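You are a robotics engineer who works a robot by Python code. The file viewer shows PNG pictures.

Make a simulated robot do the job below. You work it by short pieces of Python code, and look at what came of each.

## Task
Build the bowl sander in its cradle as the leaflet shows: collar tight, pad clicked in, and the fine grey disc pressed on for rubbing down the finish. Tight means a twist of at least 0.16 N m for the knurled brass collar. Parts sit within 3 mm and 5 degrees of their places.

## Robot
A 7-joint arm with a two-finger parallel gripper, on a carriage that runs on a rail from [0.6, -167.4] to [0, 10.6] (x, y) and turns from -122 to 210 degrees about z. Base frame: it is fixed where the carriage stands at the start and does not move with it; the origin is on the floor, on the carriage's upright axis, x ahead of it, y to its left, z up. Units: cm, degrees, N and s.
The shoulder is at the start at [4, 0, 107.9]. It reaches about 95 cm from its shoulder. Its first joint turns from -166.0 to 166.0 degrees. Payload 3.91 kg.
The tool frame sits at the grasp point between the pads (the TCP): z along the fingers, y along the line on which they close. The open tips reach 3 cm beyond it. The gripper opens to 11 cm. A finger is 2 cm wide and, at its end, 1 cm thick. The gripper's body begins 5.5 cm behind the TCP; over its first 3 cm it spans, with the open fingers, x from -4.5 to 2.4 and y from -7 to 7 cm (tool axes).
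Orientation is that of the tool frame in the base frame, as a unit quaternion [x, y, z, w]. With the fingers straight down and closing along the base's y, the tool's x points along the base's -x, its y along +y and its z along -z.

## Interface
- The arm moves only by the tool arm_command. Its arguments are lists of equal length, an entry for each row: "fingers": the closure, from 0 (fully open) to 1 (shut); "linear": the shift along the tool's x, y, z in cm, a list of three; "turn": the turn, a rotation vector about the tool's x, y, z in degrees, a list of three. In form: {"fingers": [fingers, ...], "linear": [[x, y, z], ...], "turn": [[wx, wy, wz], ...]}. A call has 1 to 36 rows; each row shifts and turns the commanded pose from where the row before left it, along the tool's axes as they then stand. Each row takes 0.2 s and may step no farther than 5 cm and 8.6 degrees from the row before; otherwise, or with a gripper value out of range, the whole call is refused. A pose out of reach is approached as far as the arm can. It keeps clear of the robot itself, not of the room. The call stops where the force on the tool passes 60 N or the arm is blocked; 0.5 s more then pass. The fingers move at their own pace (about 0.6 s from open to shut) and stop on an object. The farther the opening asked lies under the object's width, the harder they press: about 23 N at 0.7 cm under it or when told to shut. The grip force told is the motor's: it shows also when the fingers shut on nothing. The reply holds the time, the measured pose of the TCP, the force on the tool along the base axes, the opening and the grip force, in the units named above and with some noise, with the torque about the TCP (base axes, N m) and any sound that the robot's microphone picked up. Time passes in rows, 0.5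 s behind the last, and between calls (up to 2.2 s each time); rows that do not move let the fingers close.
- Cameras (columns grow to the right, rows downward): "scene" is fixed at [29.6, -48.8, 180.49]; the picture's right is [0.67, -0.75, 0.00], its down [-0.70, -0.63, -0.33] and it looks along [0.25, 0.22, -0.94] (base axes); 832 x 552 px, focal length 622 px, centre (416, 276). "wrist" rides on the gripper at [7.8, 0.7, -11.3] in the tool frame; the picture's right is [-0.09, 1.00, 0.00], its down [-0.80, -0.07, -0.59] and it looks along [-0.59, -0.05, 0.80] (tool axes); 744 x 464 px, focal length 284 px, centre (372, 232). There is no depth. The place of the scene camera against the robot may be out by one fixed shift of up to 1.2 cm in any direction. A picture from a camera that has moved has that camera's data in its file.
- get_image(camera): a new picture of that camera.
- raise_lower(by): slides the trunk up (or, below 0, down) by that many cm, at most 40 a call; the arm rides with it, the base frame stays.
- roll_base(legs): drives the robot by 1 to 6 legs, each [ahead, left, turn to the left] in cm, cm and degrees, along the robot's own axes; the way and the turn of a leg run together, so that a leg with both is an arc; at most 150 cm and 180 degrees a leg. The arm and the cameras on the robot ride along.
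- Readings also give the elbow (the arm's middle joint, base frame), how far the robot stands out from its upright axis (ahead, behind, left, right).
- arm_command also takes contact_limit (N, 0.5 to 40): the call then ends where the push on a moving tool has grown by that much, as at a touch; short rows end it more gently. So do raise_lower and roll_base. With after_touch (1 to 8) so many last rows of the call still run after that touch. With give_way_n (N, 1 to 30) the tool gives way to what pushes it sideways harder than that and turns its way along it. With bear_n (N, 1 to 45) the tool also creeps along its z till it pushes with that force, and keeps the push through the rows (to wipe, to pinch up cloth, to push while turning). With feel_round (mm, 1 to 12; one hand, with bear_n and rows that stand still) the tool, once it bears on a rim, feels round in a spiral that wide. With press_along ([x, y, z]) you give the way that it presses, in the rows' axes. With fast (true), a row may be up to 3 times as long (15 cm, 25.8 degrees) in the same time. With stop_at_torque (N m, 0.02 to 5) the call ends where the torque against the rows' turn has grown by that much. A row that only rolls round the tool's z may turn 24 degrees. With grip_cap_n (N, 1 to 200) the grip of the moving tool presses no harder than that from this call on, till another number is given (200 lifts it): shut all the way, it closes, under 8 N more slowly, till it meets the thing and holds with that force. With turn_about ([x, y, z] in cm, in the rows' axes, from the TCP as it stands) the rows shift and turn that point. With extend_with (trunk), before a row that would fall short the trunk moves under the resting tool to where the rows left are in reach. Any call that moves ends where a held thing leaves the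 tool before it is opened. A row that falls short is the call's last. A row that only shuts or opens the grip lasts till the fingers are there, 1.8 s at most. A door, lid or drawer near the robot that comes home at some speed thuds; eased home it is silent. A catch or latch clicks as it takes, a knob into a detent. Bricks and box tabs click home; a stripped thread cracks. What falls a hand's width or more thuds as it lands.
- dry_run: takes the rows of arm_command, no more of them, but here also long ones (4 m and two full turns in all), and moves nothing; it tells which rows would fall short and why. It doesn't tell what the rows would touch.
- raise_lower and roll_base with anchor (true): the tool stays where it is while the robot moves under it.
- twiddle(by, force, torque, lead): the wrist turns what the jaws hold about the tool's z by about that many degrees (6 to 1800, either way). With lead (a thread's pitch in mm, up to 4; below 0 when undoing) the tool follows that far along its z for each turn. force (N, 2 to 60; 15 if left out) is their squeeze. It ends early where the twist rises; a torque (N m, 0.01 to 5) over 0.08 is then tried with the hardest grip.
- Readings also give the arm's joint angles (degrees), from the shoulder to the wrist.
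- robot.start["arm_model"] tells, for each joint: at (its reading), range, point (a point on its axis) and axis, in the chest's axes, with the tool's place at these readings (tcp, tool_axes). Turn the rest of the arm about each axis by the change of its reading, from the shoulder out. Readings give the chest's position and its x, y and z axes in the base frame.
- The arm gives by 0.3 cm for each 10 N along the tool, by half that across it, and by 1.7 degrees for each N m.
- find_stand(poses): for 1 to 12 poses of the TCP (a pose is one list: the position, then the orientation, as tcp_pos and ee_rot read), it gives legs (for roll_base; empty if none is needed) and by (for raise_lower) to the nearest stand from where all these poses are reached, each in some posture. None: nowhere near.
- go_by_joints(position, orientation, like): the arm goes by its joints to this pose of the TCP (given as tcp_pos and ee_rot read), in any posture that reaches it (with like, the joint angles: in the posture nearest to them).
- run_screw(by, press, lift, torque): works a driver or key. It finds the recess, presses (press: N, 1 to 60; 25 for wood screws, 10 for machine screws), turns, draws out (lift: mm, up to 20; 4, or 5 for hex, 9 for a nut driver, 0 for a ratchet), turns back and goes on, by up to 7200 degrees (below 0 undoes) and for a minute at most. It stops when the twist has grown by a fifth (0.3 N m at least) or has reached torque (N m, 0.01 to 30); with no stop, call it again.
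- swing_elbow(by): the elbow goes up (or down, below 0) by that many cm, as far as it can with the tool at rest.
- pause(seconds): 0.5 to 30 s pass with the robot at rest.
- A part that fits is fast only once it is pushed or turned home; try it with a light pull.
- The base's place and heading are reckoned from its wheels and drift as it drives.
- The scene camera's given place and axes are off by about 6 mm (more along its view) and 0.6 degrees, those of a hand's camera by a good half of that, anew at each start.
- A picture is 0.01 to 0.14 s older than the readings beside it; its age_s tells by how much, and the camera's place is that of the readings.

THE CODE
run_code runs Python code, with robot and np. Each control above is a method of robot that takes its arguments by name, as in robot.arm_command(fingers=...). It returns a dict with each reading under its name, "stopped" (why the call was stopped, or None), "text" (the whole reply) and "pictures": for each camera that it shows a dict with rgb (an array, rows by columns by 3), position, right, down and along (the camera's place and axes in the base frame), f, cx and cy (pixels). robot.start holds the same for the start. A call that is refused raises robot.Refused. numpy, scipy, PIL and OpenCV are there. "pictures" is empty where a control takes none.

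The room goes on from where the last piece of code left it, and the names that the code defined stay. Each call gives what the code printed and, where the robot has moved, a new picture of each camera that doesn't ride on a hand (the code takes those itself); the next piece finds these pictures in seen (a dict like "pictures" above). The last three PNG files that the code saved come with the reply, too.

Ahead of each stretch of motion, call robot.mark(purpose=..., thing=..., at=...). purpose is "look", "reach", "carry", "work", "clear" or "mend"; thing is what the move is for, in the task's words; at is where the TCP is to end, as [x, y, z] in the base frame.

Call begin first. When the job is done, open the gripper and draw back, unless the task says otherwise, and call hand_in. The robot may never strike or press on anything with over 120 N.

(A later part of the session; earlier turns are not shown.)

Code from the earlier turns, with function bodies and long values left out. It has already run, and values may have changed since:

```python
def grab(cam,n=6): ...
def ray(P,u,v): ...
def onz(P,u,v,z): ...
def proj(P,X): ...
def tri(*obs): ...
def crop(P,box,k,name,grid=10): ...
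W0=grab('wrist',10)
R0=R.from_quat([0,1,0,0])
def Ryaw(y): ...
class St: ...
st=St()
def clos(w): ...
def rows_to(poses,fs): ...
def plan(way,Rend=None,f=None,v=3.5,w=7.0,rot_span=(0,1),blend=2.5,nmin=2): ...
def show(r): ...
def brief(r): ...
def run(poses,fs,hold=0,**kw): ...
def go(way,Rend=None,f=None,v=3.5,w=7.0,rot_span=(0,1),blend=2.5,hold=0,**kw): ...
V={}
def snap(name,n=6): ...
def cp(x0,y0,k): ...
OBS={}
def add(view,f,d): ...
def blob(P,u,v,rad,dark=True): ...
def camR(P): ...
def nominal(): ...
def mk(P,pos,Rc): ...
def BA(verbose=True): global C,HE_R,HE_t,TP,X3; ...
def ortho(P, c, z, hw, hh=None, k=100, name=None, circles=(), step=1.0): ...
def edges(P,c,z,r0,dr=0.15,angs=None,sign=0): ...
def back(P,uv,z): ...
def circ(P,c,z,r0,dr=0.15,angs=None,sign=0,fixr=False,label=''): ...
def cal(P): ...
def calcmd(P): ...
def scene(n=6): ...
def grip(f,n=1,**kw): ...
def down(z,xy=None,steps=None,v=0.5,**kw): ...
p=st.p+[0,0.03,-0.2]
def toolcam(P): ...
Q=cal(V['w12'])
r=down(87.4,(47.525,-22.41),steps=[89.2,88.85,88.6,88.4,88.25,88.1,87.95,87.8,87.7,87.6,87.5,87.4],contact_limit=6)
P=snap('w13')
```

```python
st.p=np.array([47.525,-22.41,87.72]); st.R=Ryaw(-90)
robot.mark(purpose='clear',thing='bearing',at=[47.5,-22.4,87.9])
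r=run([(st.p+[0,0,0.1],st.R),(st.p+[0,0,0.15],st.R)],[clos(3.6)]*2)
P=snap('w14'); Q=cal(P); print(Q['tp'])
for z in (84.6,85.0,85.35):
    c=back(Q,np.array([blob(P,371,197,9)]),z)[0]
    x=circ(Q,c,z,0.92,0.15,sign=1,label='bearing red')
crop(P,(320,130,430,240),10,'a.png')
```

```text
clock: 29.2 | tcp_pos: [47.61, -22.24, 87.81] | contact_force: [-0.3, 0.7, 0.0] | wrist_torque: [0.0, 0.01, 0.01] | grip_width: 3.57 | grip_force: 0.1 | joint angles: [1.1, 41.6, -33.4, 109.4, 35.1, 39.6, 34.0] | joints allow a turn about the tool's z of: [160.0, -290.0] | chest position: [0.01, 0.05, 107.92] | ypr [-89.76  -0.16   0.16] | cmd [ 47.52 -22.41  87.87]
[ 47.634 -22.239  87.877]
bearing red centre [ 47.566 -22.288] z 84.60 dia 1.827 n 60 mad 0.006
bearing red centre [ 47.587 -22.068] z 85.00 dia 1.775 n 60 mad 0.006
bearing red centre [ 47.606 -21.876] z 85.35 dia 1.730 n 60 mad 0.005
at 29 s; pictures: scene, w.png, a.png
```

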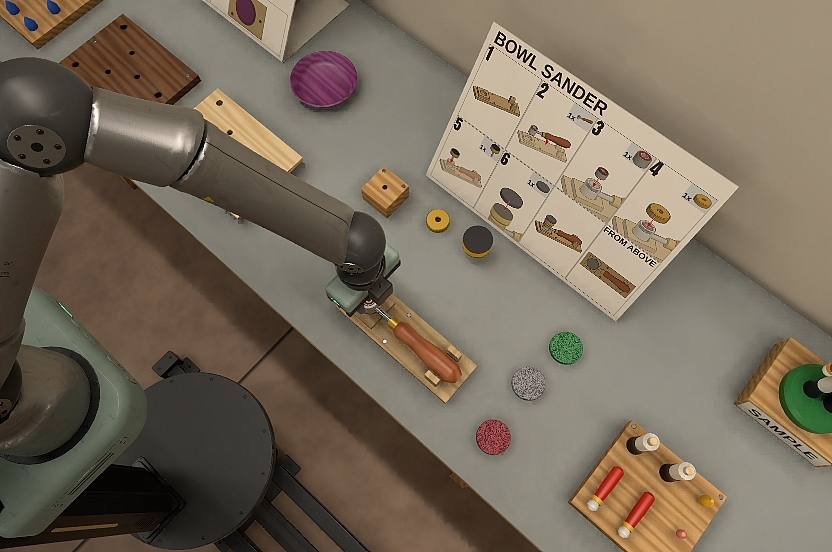

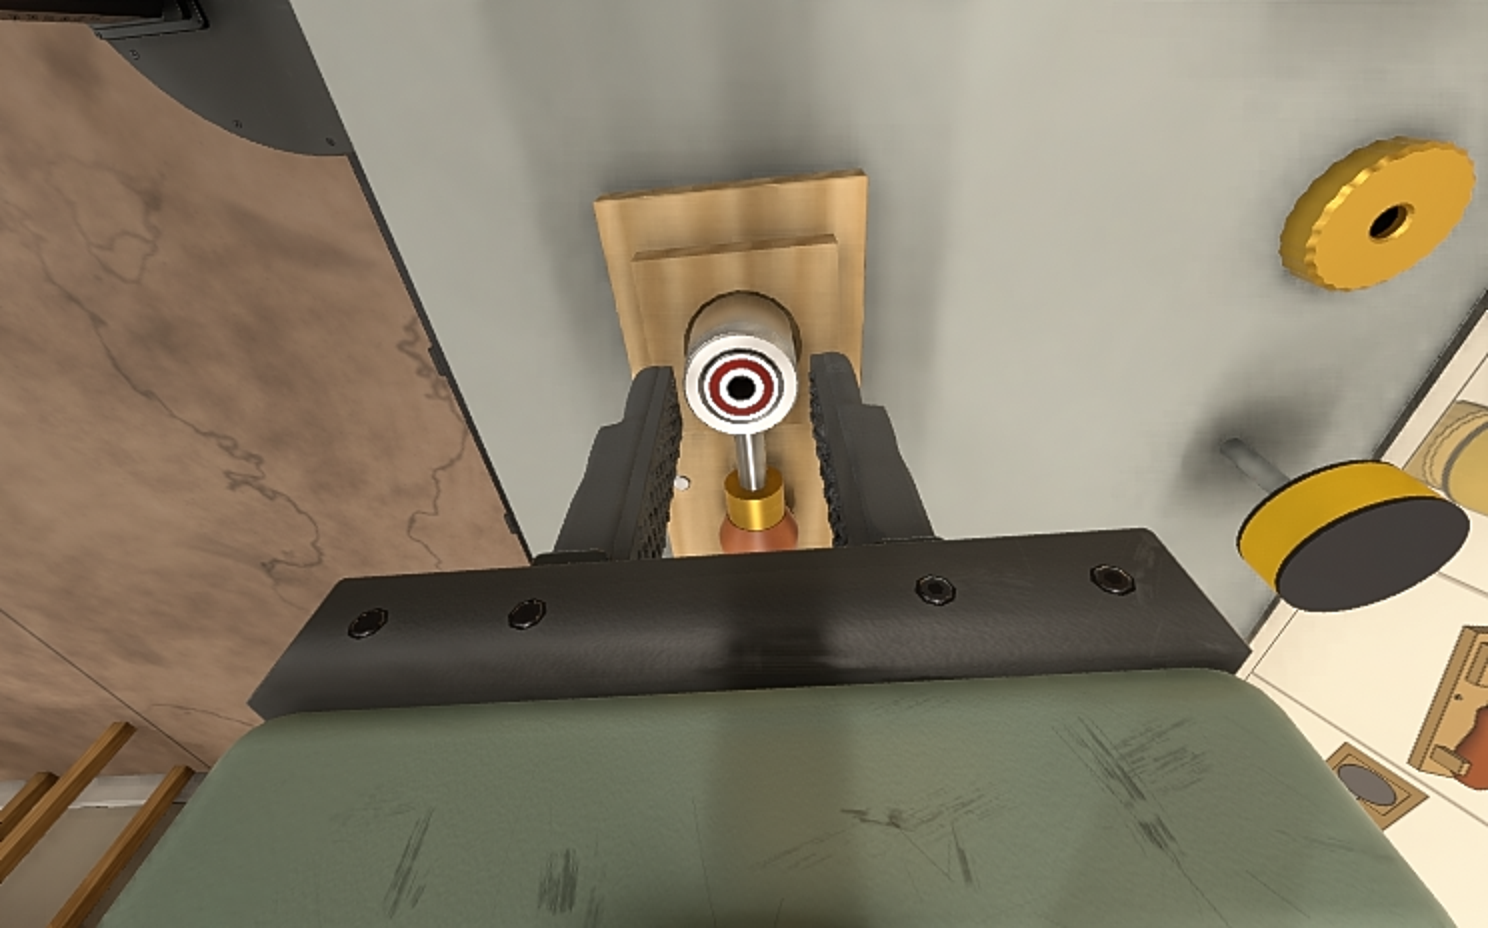

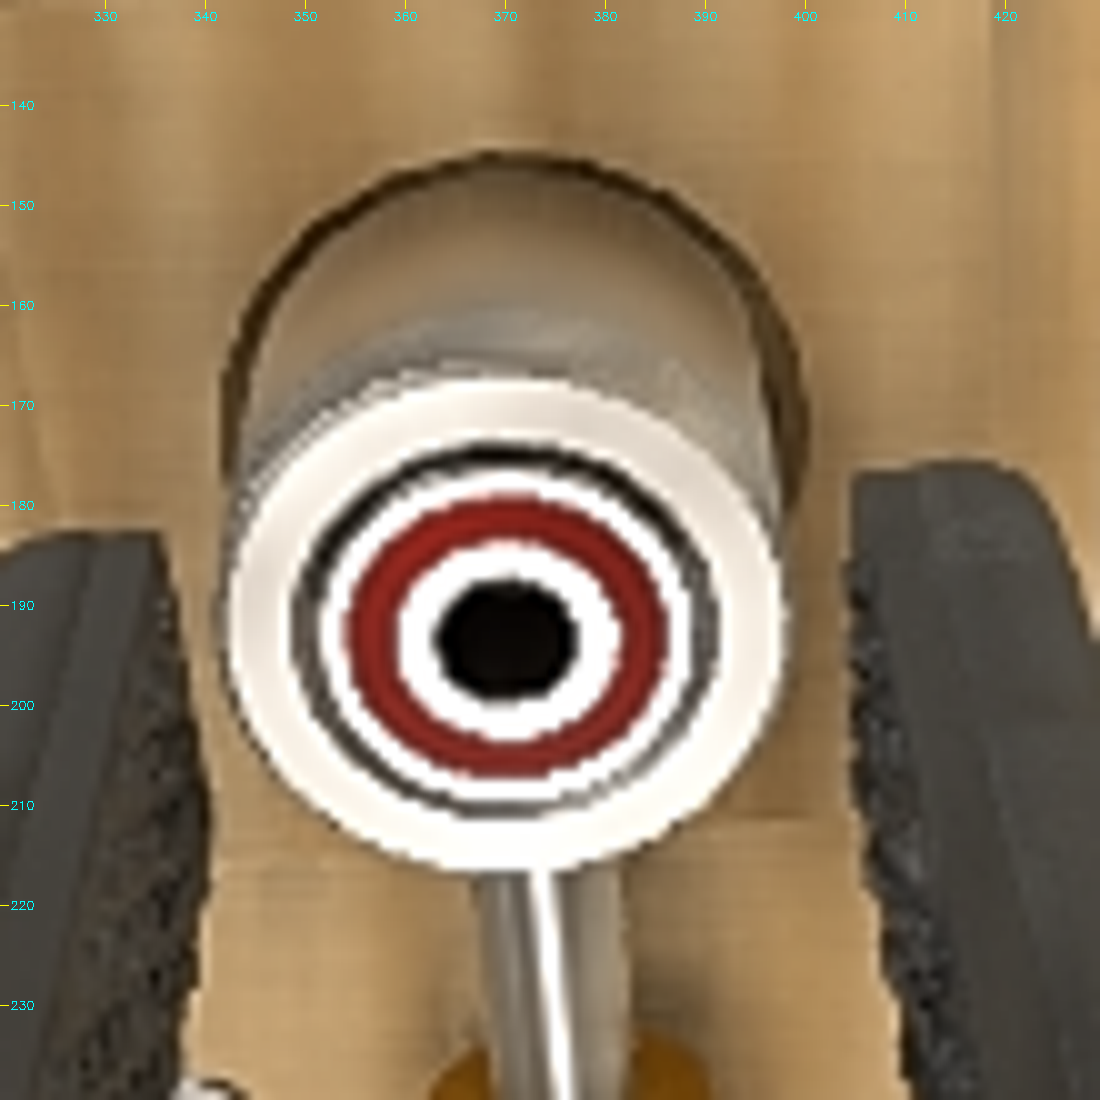

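```python
S4=scene(8)
bl=onz(S4,426,175.5,80); br=onz(S4,616,321,80); print(bl,br)
for uv,y in (((493.5,22),bl[1]),((738.5,187),br[1])):
    o,d=ray(S4,*uv); print(o+d*(y-o[1])/d[1])
for v in ('w12','w14'):
    Q=cal(V[v])
    for z in (81.0,81.15): circ(Q,(67.1,-20.45),z,2.08,0.2,label=v+' collar')
    for z in (86.3,86.5): circ(Q,(66.77,-29.28),z,2.5,0.25,sign=1,angs=range(-100,80,4),label=v+' pad')
for z in (81.0,81.15): circ(S4,(67.1,-20.45),z,0.5,0.25,sign=1,label='S collar hole')
for z in (86.3,86.5): circ(S4,(66.77,-29.28),z,2.5,0.3,sign=1,label='S pad')
crop(V['w12'],(570,50,744,300),5,'a.png')
crop(W0,(555,200,605,250),20,'b.png')
```

```text
[ 72.663 -12.889  80.   ] [ 73.042 -54.894  80.   ]
[ 87.557 -12.889 106.442]
[ 89.384 -54.894 104.458]
w12 collar centre [ 67.116 -20.446] z 81.00 dia 4.185 n 58 mad 0.025
w12 collar centre [ 66.966 -20.409] z 81.15 dia 4.151 n 57 mad 0.025
w12 pad centre [ 66.925 -29.317] z 86.30 dia 5.002 n 45 mad 0.010
w12 pad centre [ 66.667 -29.114] z 86.50 dia 4.929 n 45 mad 0.010
w14 collar centre [ 66.965 -20.382] z 81.00 dia 4.180 n 59 mad 0.026
w14 collar centre [ 66.959 -20.384] z 81.15 dia 3.883 n 55 mad 0.018
w14 pad centre [ 66.78  -29.192] z 86.30 dia 4.982 n 45 mad 0.010
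w14 pad centre [ 66.484 -28.956] z 86.50 dia 4.898 n 45 mad 0.009
S collar hole centre [ 67.104 -20.447] z 81.00 dia 1.043 n 60 mad 0.016
S collar hole centre [ 67.05  -20.489] z 81.15 dia 1.041 n 60 mad 0.014
S pad centre [ 66.773 -29.285] z 86.30 dia 5.027 n 60 mad 0.021
S pad centre [ 66.694 -29.324] z 86.50 dia 5.018 n 60 mad 0.017
at 29 s; pictures: a.png, b.png
```

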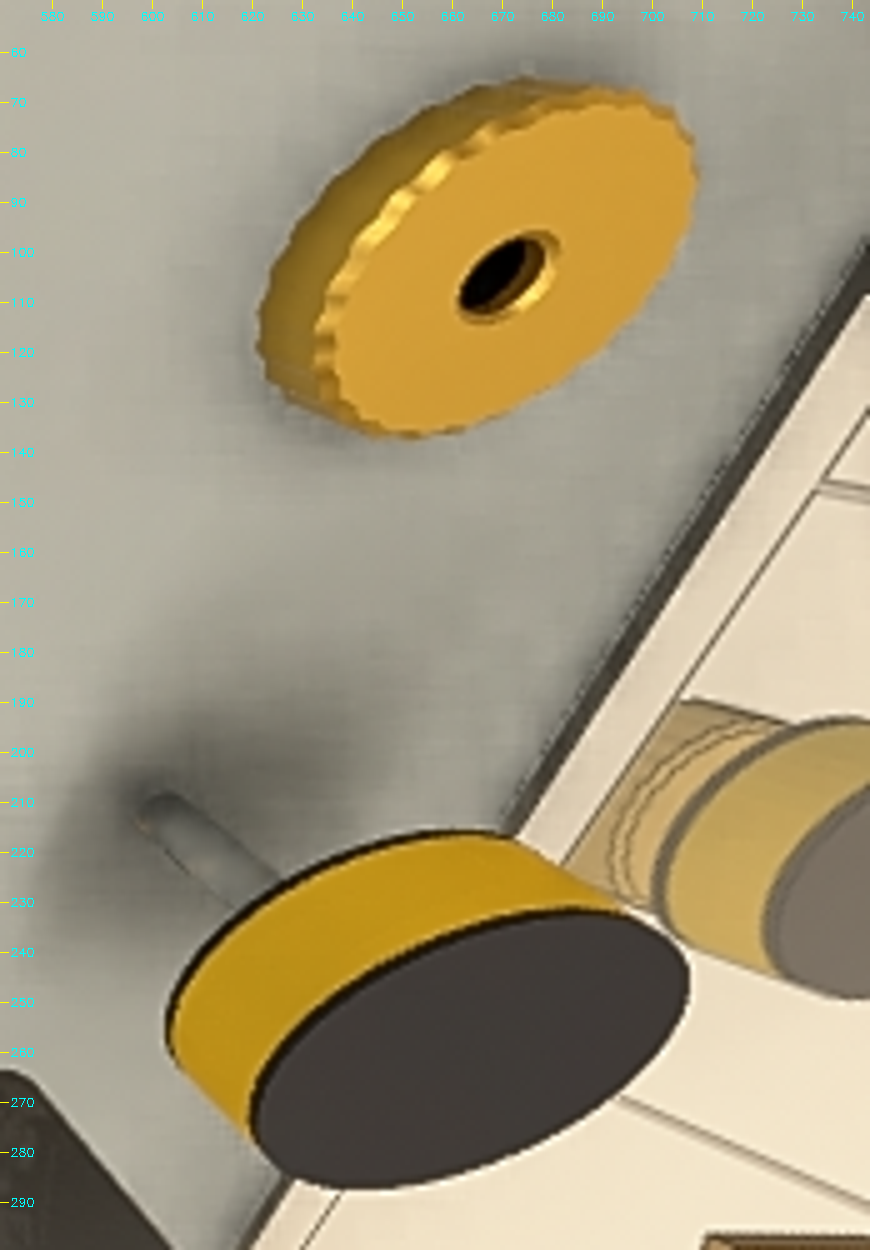

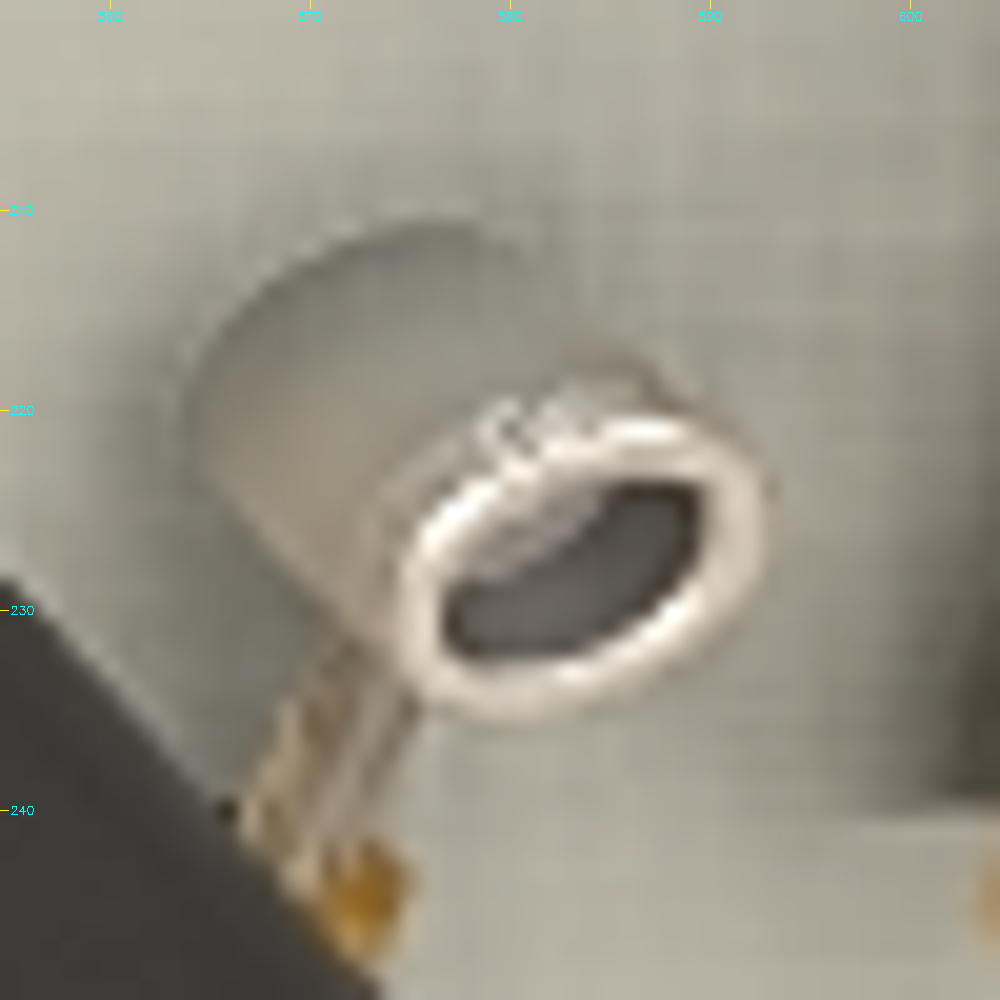

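```python
robot.mark(purpose='reach',thing='knurled brass collar',at=[67.08,-20.47,83.25])
a=st.p.copy()
r=go([[a[0],a[1],90.5],[67.05,-20.5,90.0],[67.05,-20.5,86.0]],Ryaw(-60),f=clos(5.8),v=3.0,blend=1.6,rot_span=(0.1,0.85))
P=snap('w15'); Q=cal(P); print(Q['tp'])
x=circ(Q,(67.1,-20.45),81.0,2.08,0.2,angs=range(-150,31,3),label='collar')
ortho(Q,(67.1,-20.45),81.0,3.5,3.5,150,'a.png',circles=[(67.1,-20.45,2.1),(67.1,-20.45,.6)])
```

```text
clock: 32.1 | tcp_pos: [67.12, -20.52, 86.18] | contact_force: [-0.1, 0.2, 0.0] | wrist_torque: [-0.01, 0.01, -0.01] | grip_width: 5.78 | grip_force: 0.0 | joint angles: [4.9, 61.9, -25.6, 65.3, 26.6, 58.5, 27.7] | joints allow a turn about the tool's z of: [160.0, -240.0] | chest position: [0.01, 0.05, 107.92] | ypr [-60.1    0.26   0.02] | cmd [ 67.05 -20.5   86.  ]
[ 67.151 -20.544  86.167]
collar centre [ 67.236 -20.466] z 81.00 dia 3.935 n 61 mad 0.018
at 32 s; pictures: scene, w.png, a.png
```

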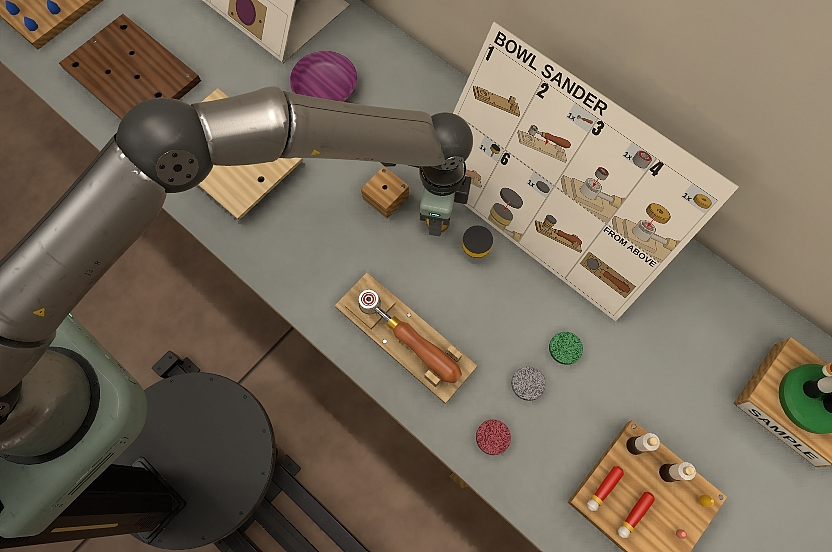

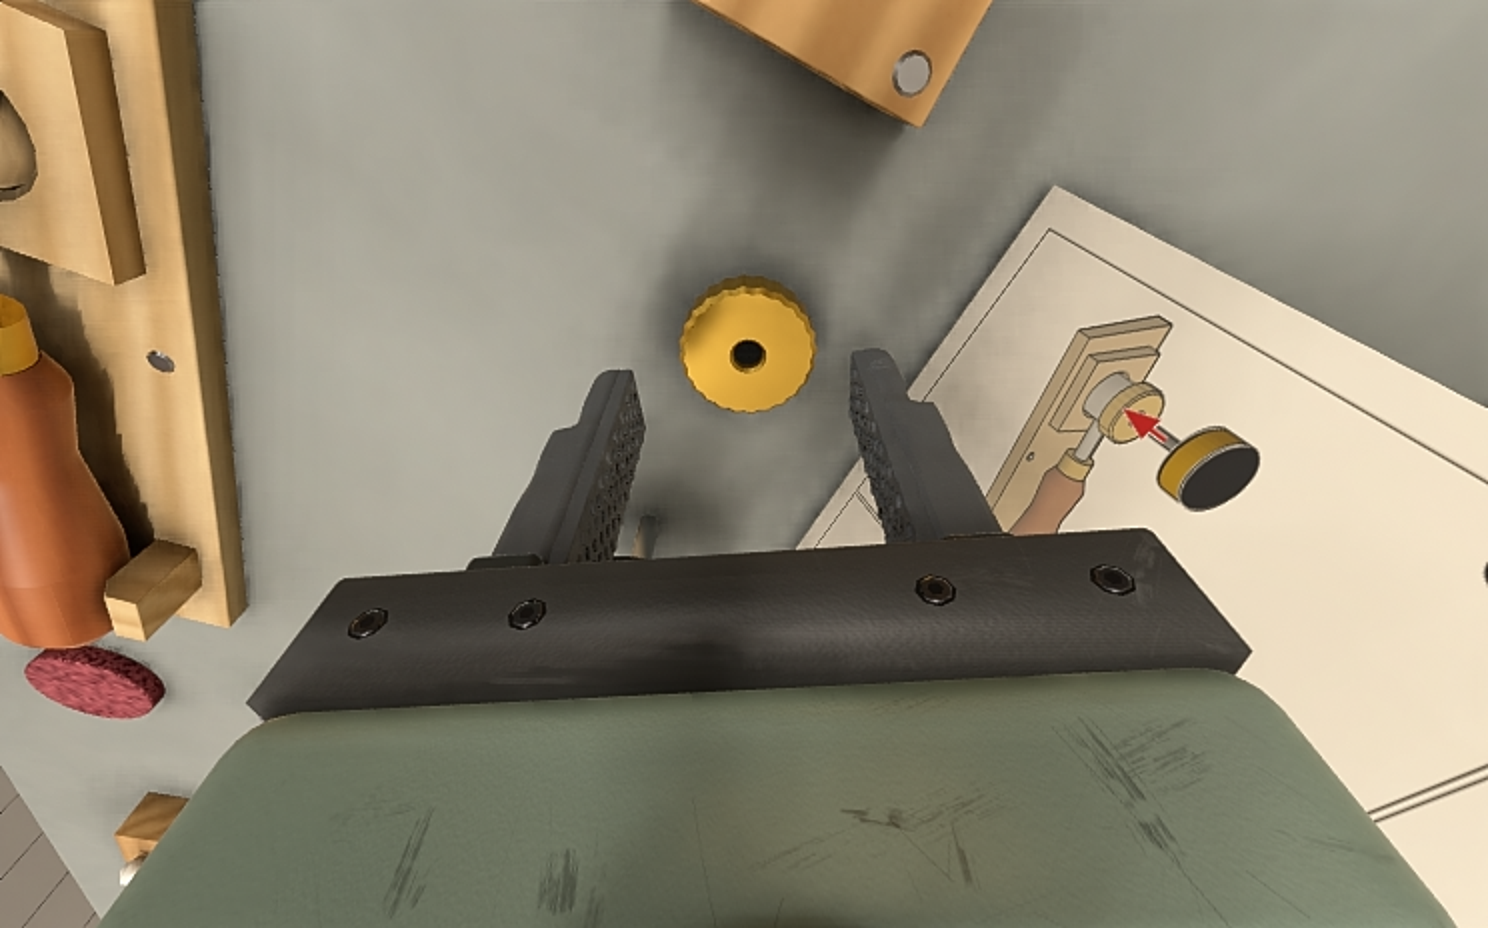

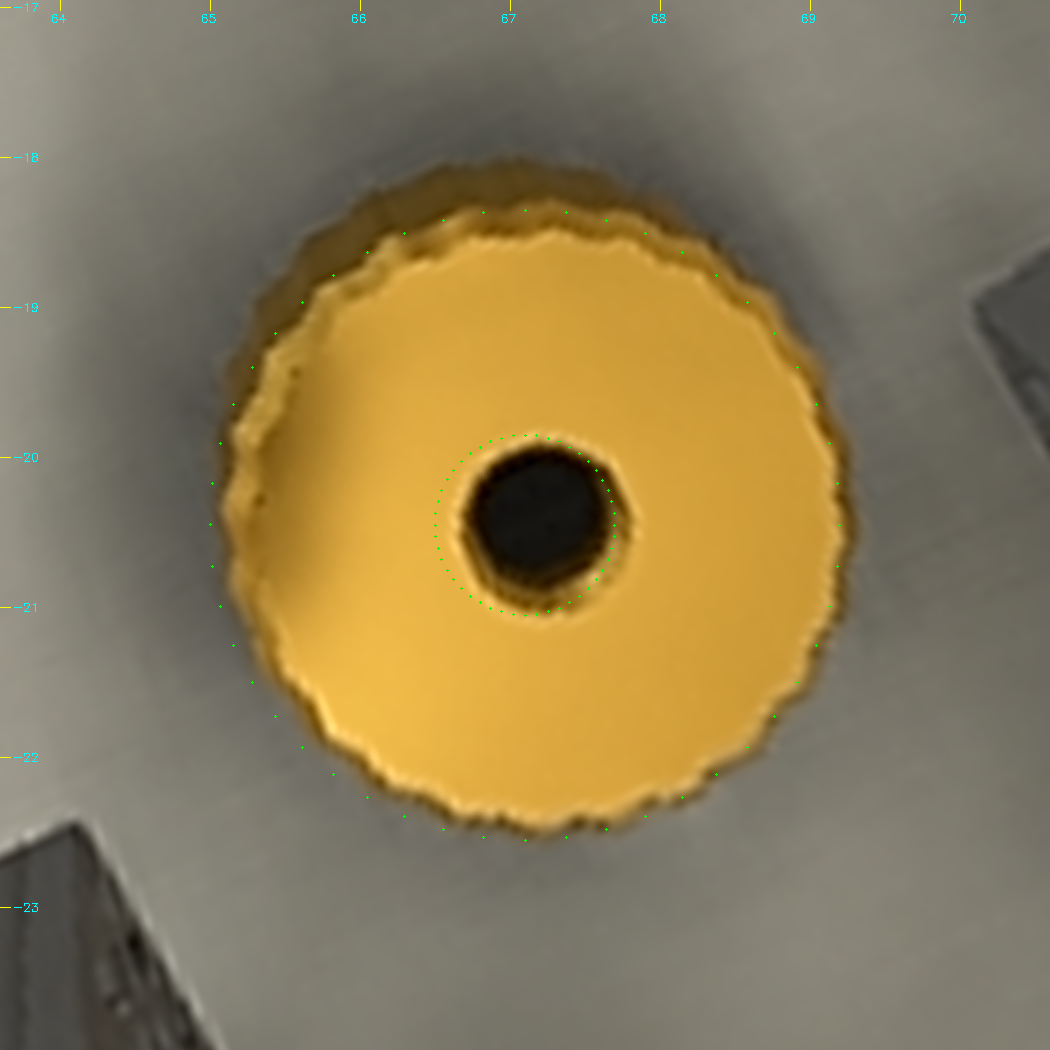

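```python
r=down(83.2,(67.13,-20.43),steps=[85.6,85.1,84.6,84.1,83.7,83.4,83.2],contact_limit=5)
P=snap('w16'); Q=cal(P); print(Q['tp'])
x=circ(Q,(67.2,-20.45),81.0,1.97,0.12,sign=-1,angs=range(0,360,3),label='collar')
print('in tool',Q['tR'].inv().apply(np.r_[x[:2],81.0]-Q['tp']))
Q=cal(V['w15']);x=circ(Q,(67.2,-20.45),81.0,1.97,0.12,sign=-1,angs=range(0,360,3),label='collar w15')
```

```text
clock: 34.0 | tcp_pos: [67.17, -20.43, 83.41] | contact_force: [0.2, -0.2, 0.1] | wrist_torque: [0.02, -0.02, 0.0] | grip_width: 5.78 | grip_force: 0.0 | joint angles: [5.3, 64.6, -24.8, 64.7, 27.1, 56.4, 27.7] | joints allow a turn about the tool's z of: [160.0, -240.0] | chest position: [0.0, 0.05, 107.92] | ypr [-60.1    0.26   0.02] | cmd [ 67.13 -20.43  83.2 ]
[ 67.232 -20.47   83.39 ]
collar centre [ 67.221 -20.499] z 81.00 dia 3.948 n 101 mad 0.019
in tool [-0.03  -0.014  2.39 ]
collar w15 centre [ 67.236 -20.469] z 81.00 dia 3.927 n 113 mad 0.021
at 34 s; pictures: scene, w.png
```

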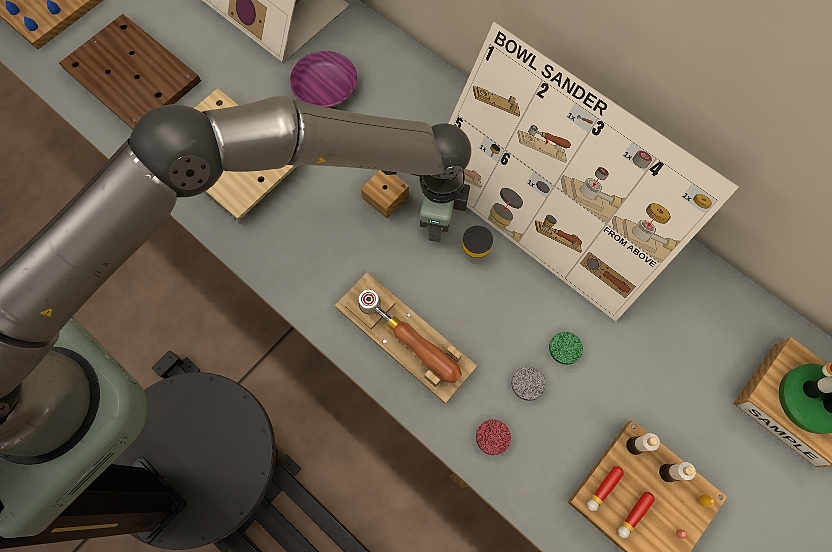

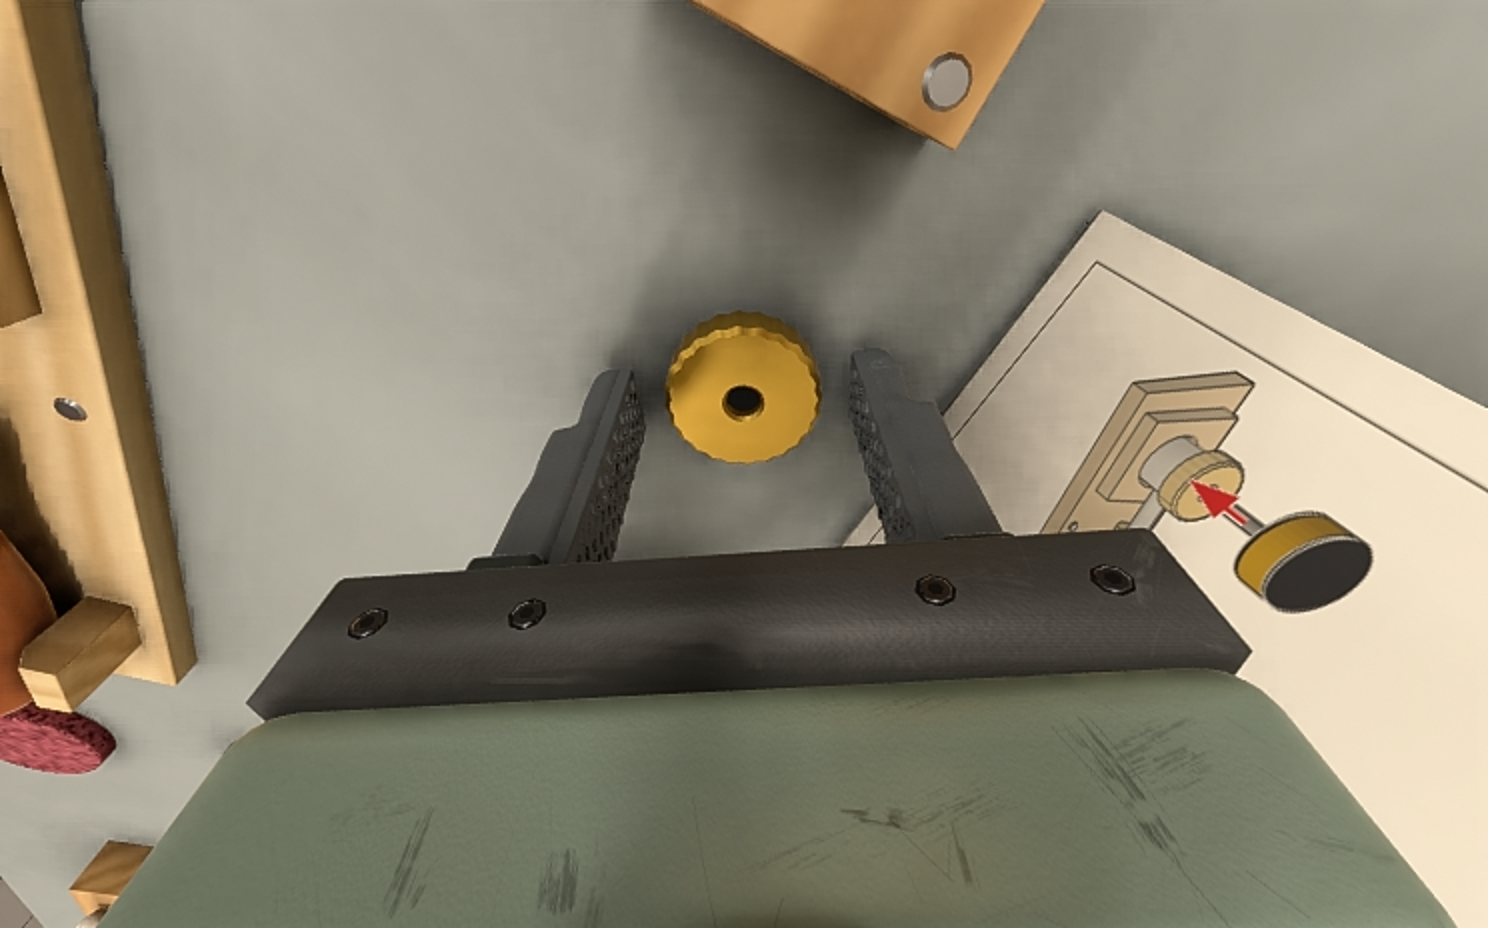

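```python
p=st.p+[0,-0.01,-0.2]
r=run([(p,st.R)]*4,[clos(5.3),clos(4.9),1.0,1.0])
zc=81.0-r['tcp_pos'][2]
P=snap('w17'); x=circ(toolcam(P),(0,0),zc,1.97,0.12,sign=-1,angs=range(0,360,3),label='collar (tool)'); print(cal(P)['tp'])
if 3.8<r['grip_width']<4.4:
    robot.mark(purpose='carry',thing='knurled brass collar onto the head',at=[47.6,-22.33,87.7])
    a=st.p.copy()
    r=go([[a[0],a[1],91.2],[47.55,-22.36,91.2],[47.55,-22.36,90.0]],Ryaw(0),v=2.8,blend=2.0,rot_span=(0.25,0.95),hold=2)
    P=snap('w18'); x=circ(toolcam(P),(0,0),zc,1.97,0.12,sign=-1,angs=range(0,360,3),label='collar (tool)')
    crop(P,(310,110,440,240),9,'a.png')
```

```text
clock: 35.1 | tcp_pos: [67.18, -20.46, 83.01] | contact_force: [-0.7, 0.7, 0.2] | mean force: [-0.25, -0.05, 0.18] | wrist_torque: [-0.03, -0.01, 0.03] | grip_width: 4.12 | grip_force: 23.1 | joint angles: [5.2, 64.7, -24.8, 64.8, 27.1, 55.9, 27.7] | joints allow a turn about the tool's z of: [160.0, -240.0] | chest position: [0.01, 0.04, 107.92] | ypr [-60.1    0.21  -0.14] | cmd [ 67.13 -20.44  83.  ]
collar (tool) centre [-0.03   0.008] z -2.01 dia 3.911 n 101 mad 0.017
[ 67.195 -20.469  83.064]
clock: 39.0 | tcp_pos: [47.53, -22.33, 90.02] | contact_force: [-0.2, -0.3, -1.2] | mean force: [-0.18, 0.66, -0.86] | wrist_torque: [0.0, -0.01, -0.05] | grip_width: 4.12 | grip_force: 23.4 | joint angles: [15.8, 34.9, -14.0, 109.4, 12.7, 37.2, -37.4] | joints allow a turn about the tool's z of: [250.0, -200.0] | chest position: [0.01, 0.05, 107.92] | ypr [-0.23  0.12 -0.23] | cmd [ 47.55 -22.36  90.  ]
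collar (tool) centre [-0.034  0.007] z -2.01 dia 3.902 n 58 mad 0.020
at 39 s; pictures: scene, w.png, a.png
```

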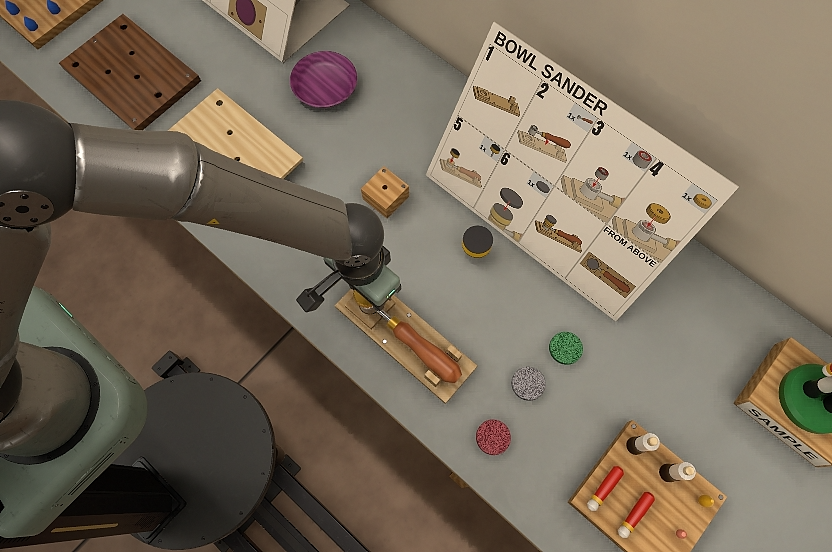

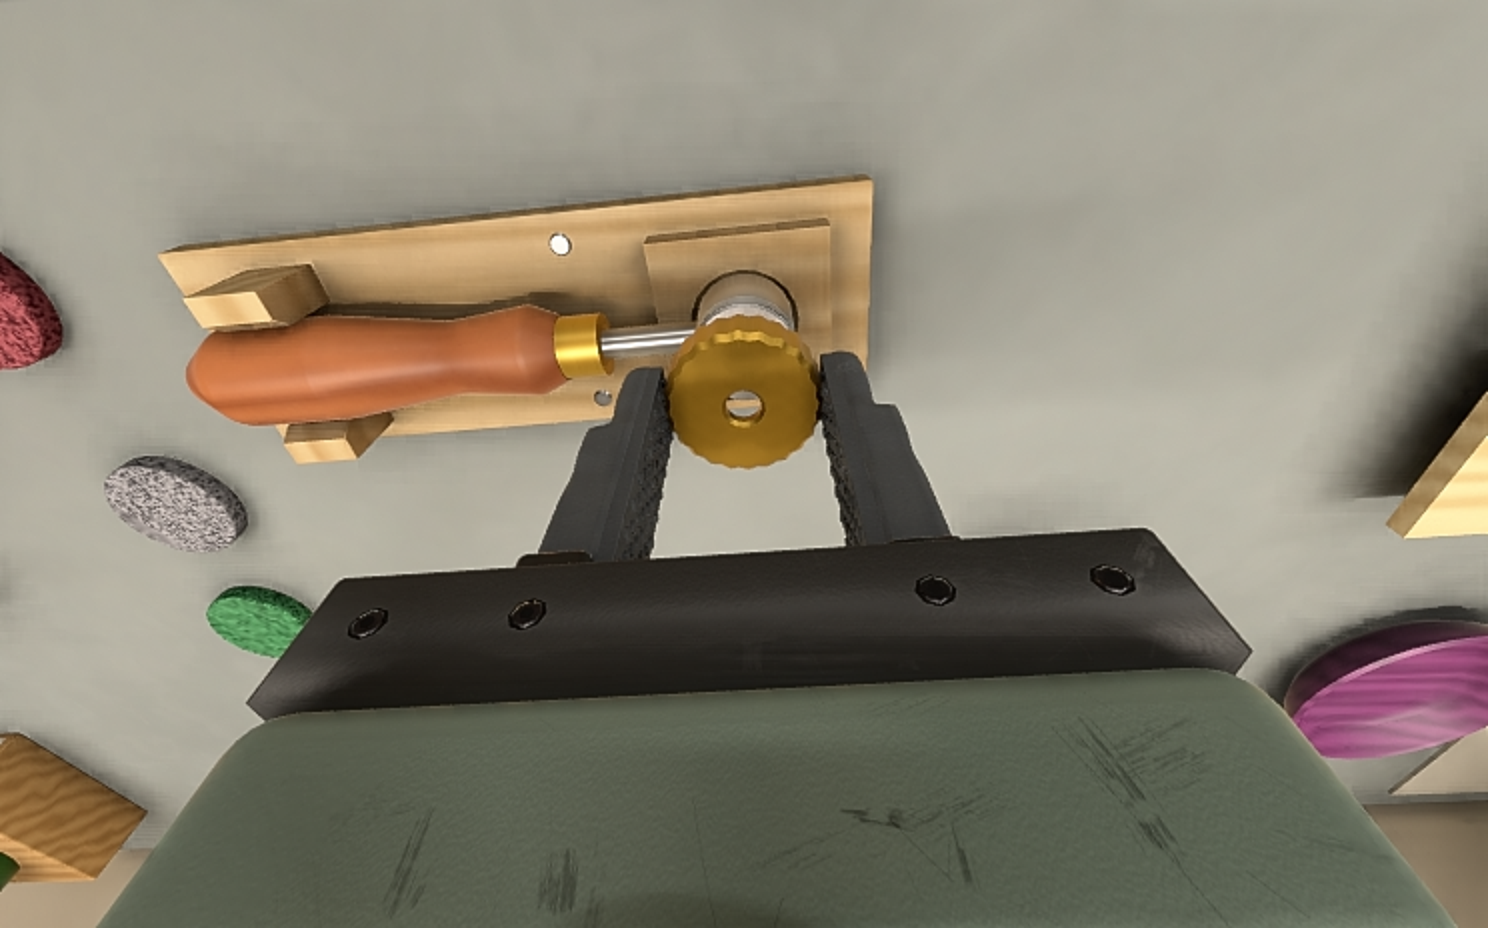

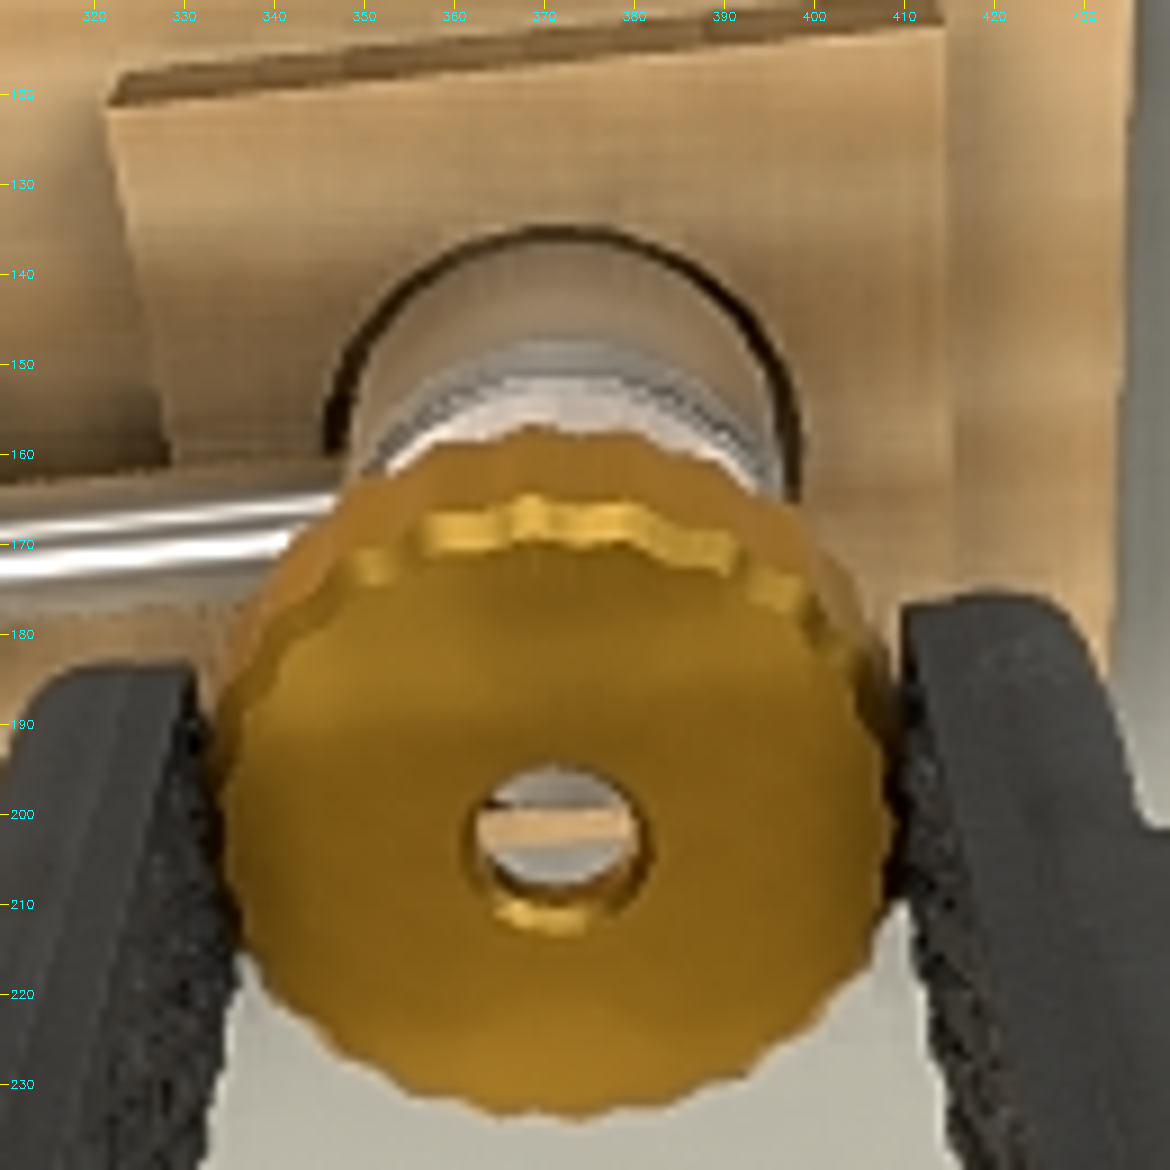

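```python
Q=cal(V['w14'])
s=circ(Q,(47.6,-22.3),81.99,1.9,0.1,angs=range(0,181,5),sign=1,label='socket w14')
for z in (84.55,84.65): circ(Q,(47.6,-22.3),z,1.6,0.1,sign=-1,label='head w14')
Q=cal(V['w18']); print(Q['tp'],'collar',Q['tp']+Q['tR'].apply([0.01,0.007,3.2]))
s=circ(Q,(47.6,-22.3),81.99,1.9,0.1,angs=range(90,271,5),sign=1,label='socket w18')
add('w18',cp(310,110,9),dict(kA=(104,108),kD=(946,25)))
add('w18',cp(0,0,2),dict(screw1=(559.5,244),screw2=(602.5,398),cD=(873,180),cA=(159,254)))
for n in ('kA','kD','screw1','screw2','cD','cA'): print(n,onz(Q,*OBS[n]['w18'],X3[n][2])-X3[n])
ortho(Q,(47.6,-22.3),84.6,3,3,150,'a.png',circles=[(47.6,-22.33,1.6)])
```

```text
socket w14 centre [ 47.6  -22.29] z 81.99 dia 3.774 n 37 mad 0.009
head w14 centre [ 47.561 -22.298] z 84.55 dia 3.168 n 60 mad 0.006
head w14 centre [ 47.567 -22.243] z 84.65 dia 3.145 n 60 mad 0.008
[ 47.583 -22.257  90.005] collar [ 47.567 -22.271  86.805]
socket w18 centre [ 47.671 -22.281] z 81.99 dia 3.749 n 35 mad 0.005
kA [0.005 0.    0.   ]
kD [0.029 0.055 0.   ]
screw1 [0.015 0.009 0.   ]
screw2 [-0.02   0.013  0.   ]
cD [ 0.011 -0.027  0.   ]
cA [0.066 0.088 0.   ]
at 39 s; pictures: a.png
```

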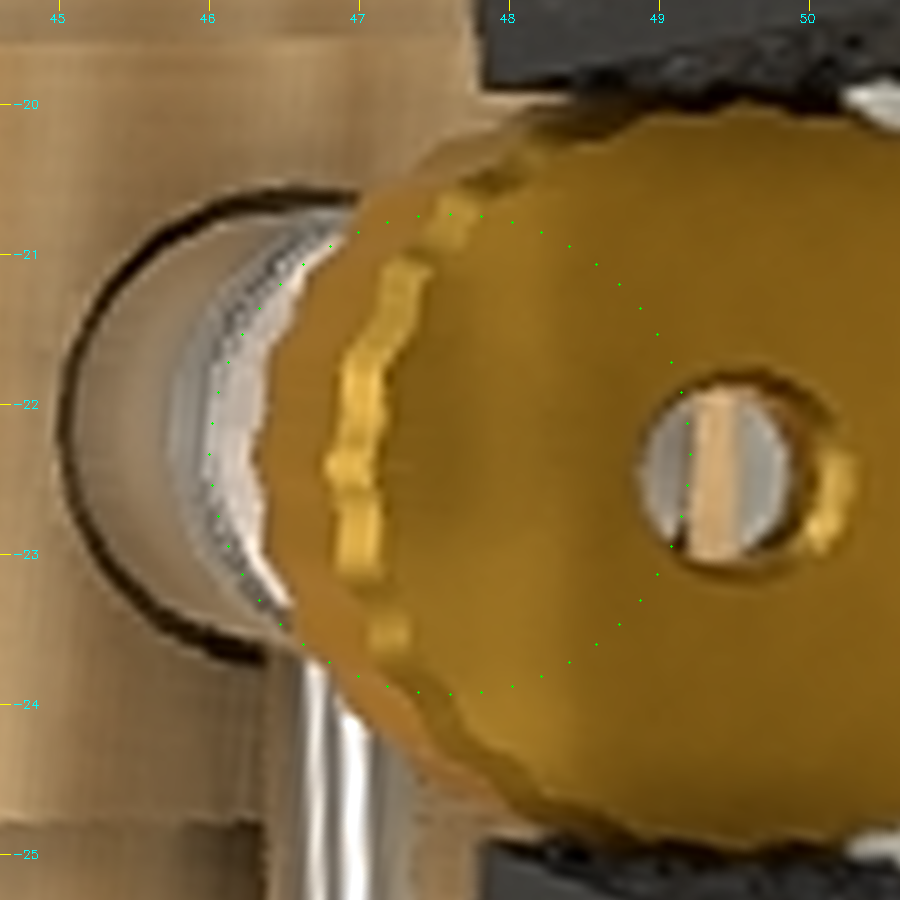

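```python
r=down(86.9,(47.59,-22.37),steps=[89.6,89.1,88.7,88.35,88.1,87.9,87.75,87.6,87.45,87.3,87.15,87.0,86.9],contact_limit=4)
P=snap('w19'); Q=cal(P); print(Q['tp']); x=circ(toolcam(P),(0,0),zc,1.97,0.12,sign=-1,angs=range(0,360,3),label='collar (tool)')
s=circ(Q,(47.6,-22.3),81.99,1.9,0.1,angs=range(120,241,5),sign=1,fixr=True,label='socket')
crop(P,(310,110,440,240),9,'a.png')
```

```text
clock: 41.9 | tcp_pos: [47.7, -22.23, 87.53] | contact_force: [0.3, 0.0, -0.4] | wrist_torque: [0.0, -0.03, 0.01] | grip_width: 4.12 | grip_force: 23.8 | joint angles: [16.7, 37.8, -12.9, 109.3, 13.6, 34.3, -38.0] | joints allow a turn about the tool's z of: [250.0, -200.0] | chest position: [0.01, 0.05, 107.92] | stopped in row 12: the force on the tool changed by as much as was asked; the commanded pose now lies on the row's line, as far along as the tool got | ypr [-0.23  0.11 -0.11] | cmd [ 47.7  -22.23  87.53]
[ 47.696 -22.218  87.53 ]
collar (tool) centre [-0.053  0.008] z -2.01 dia 3.906 n 54 mad 0.020
socket centre [ 47.73  -22.194] z 81.99 dia 3.800 n 25 mad 0.003
at 42 s; pictures: scene, w.png, a.png
```

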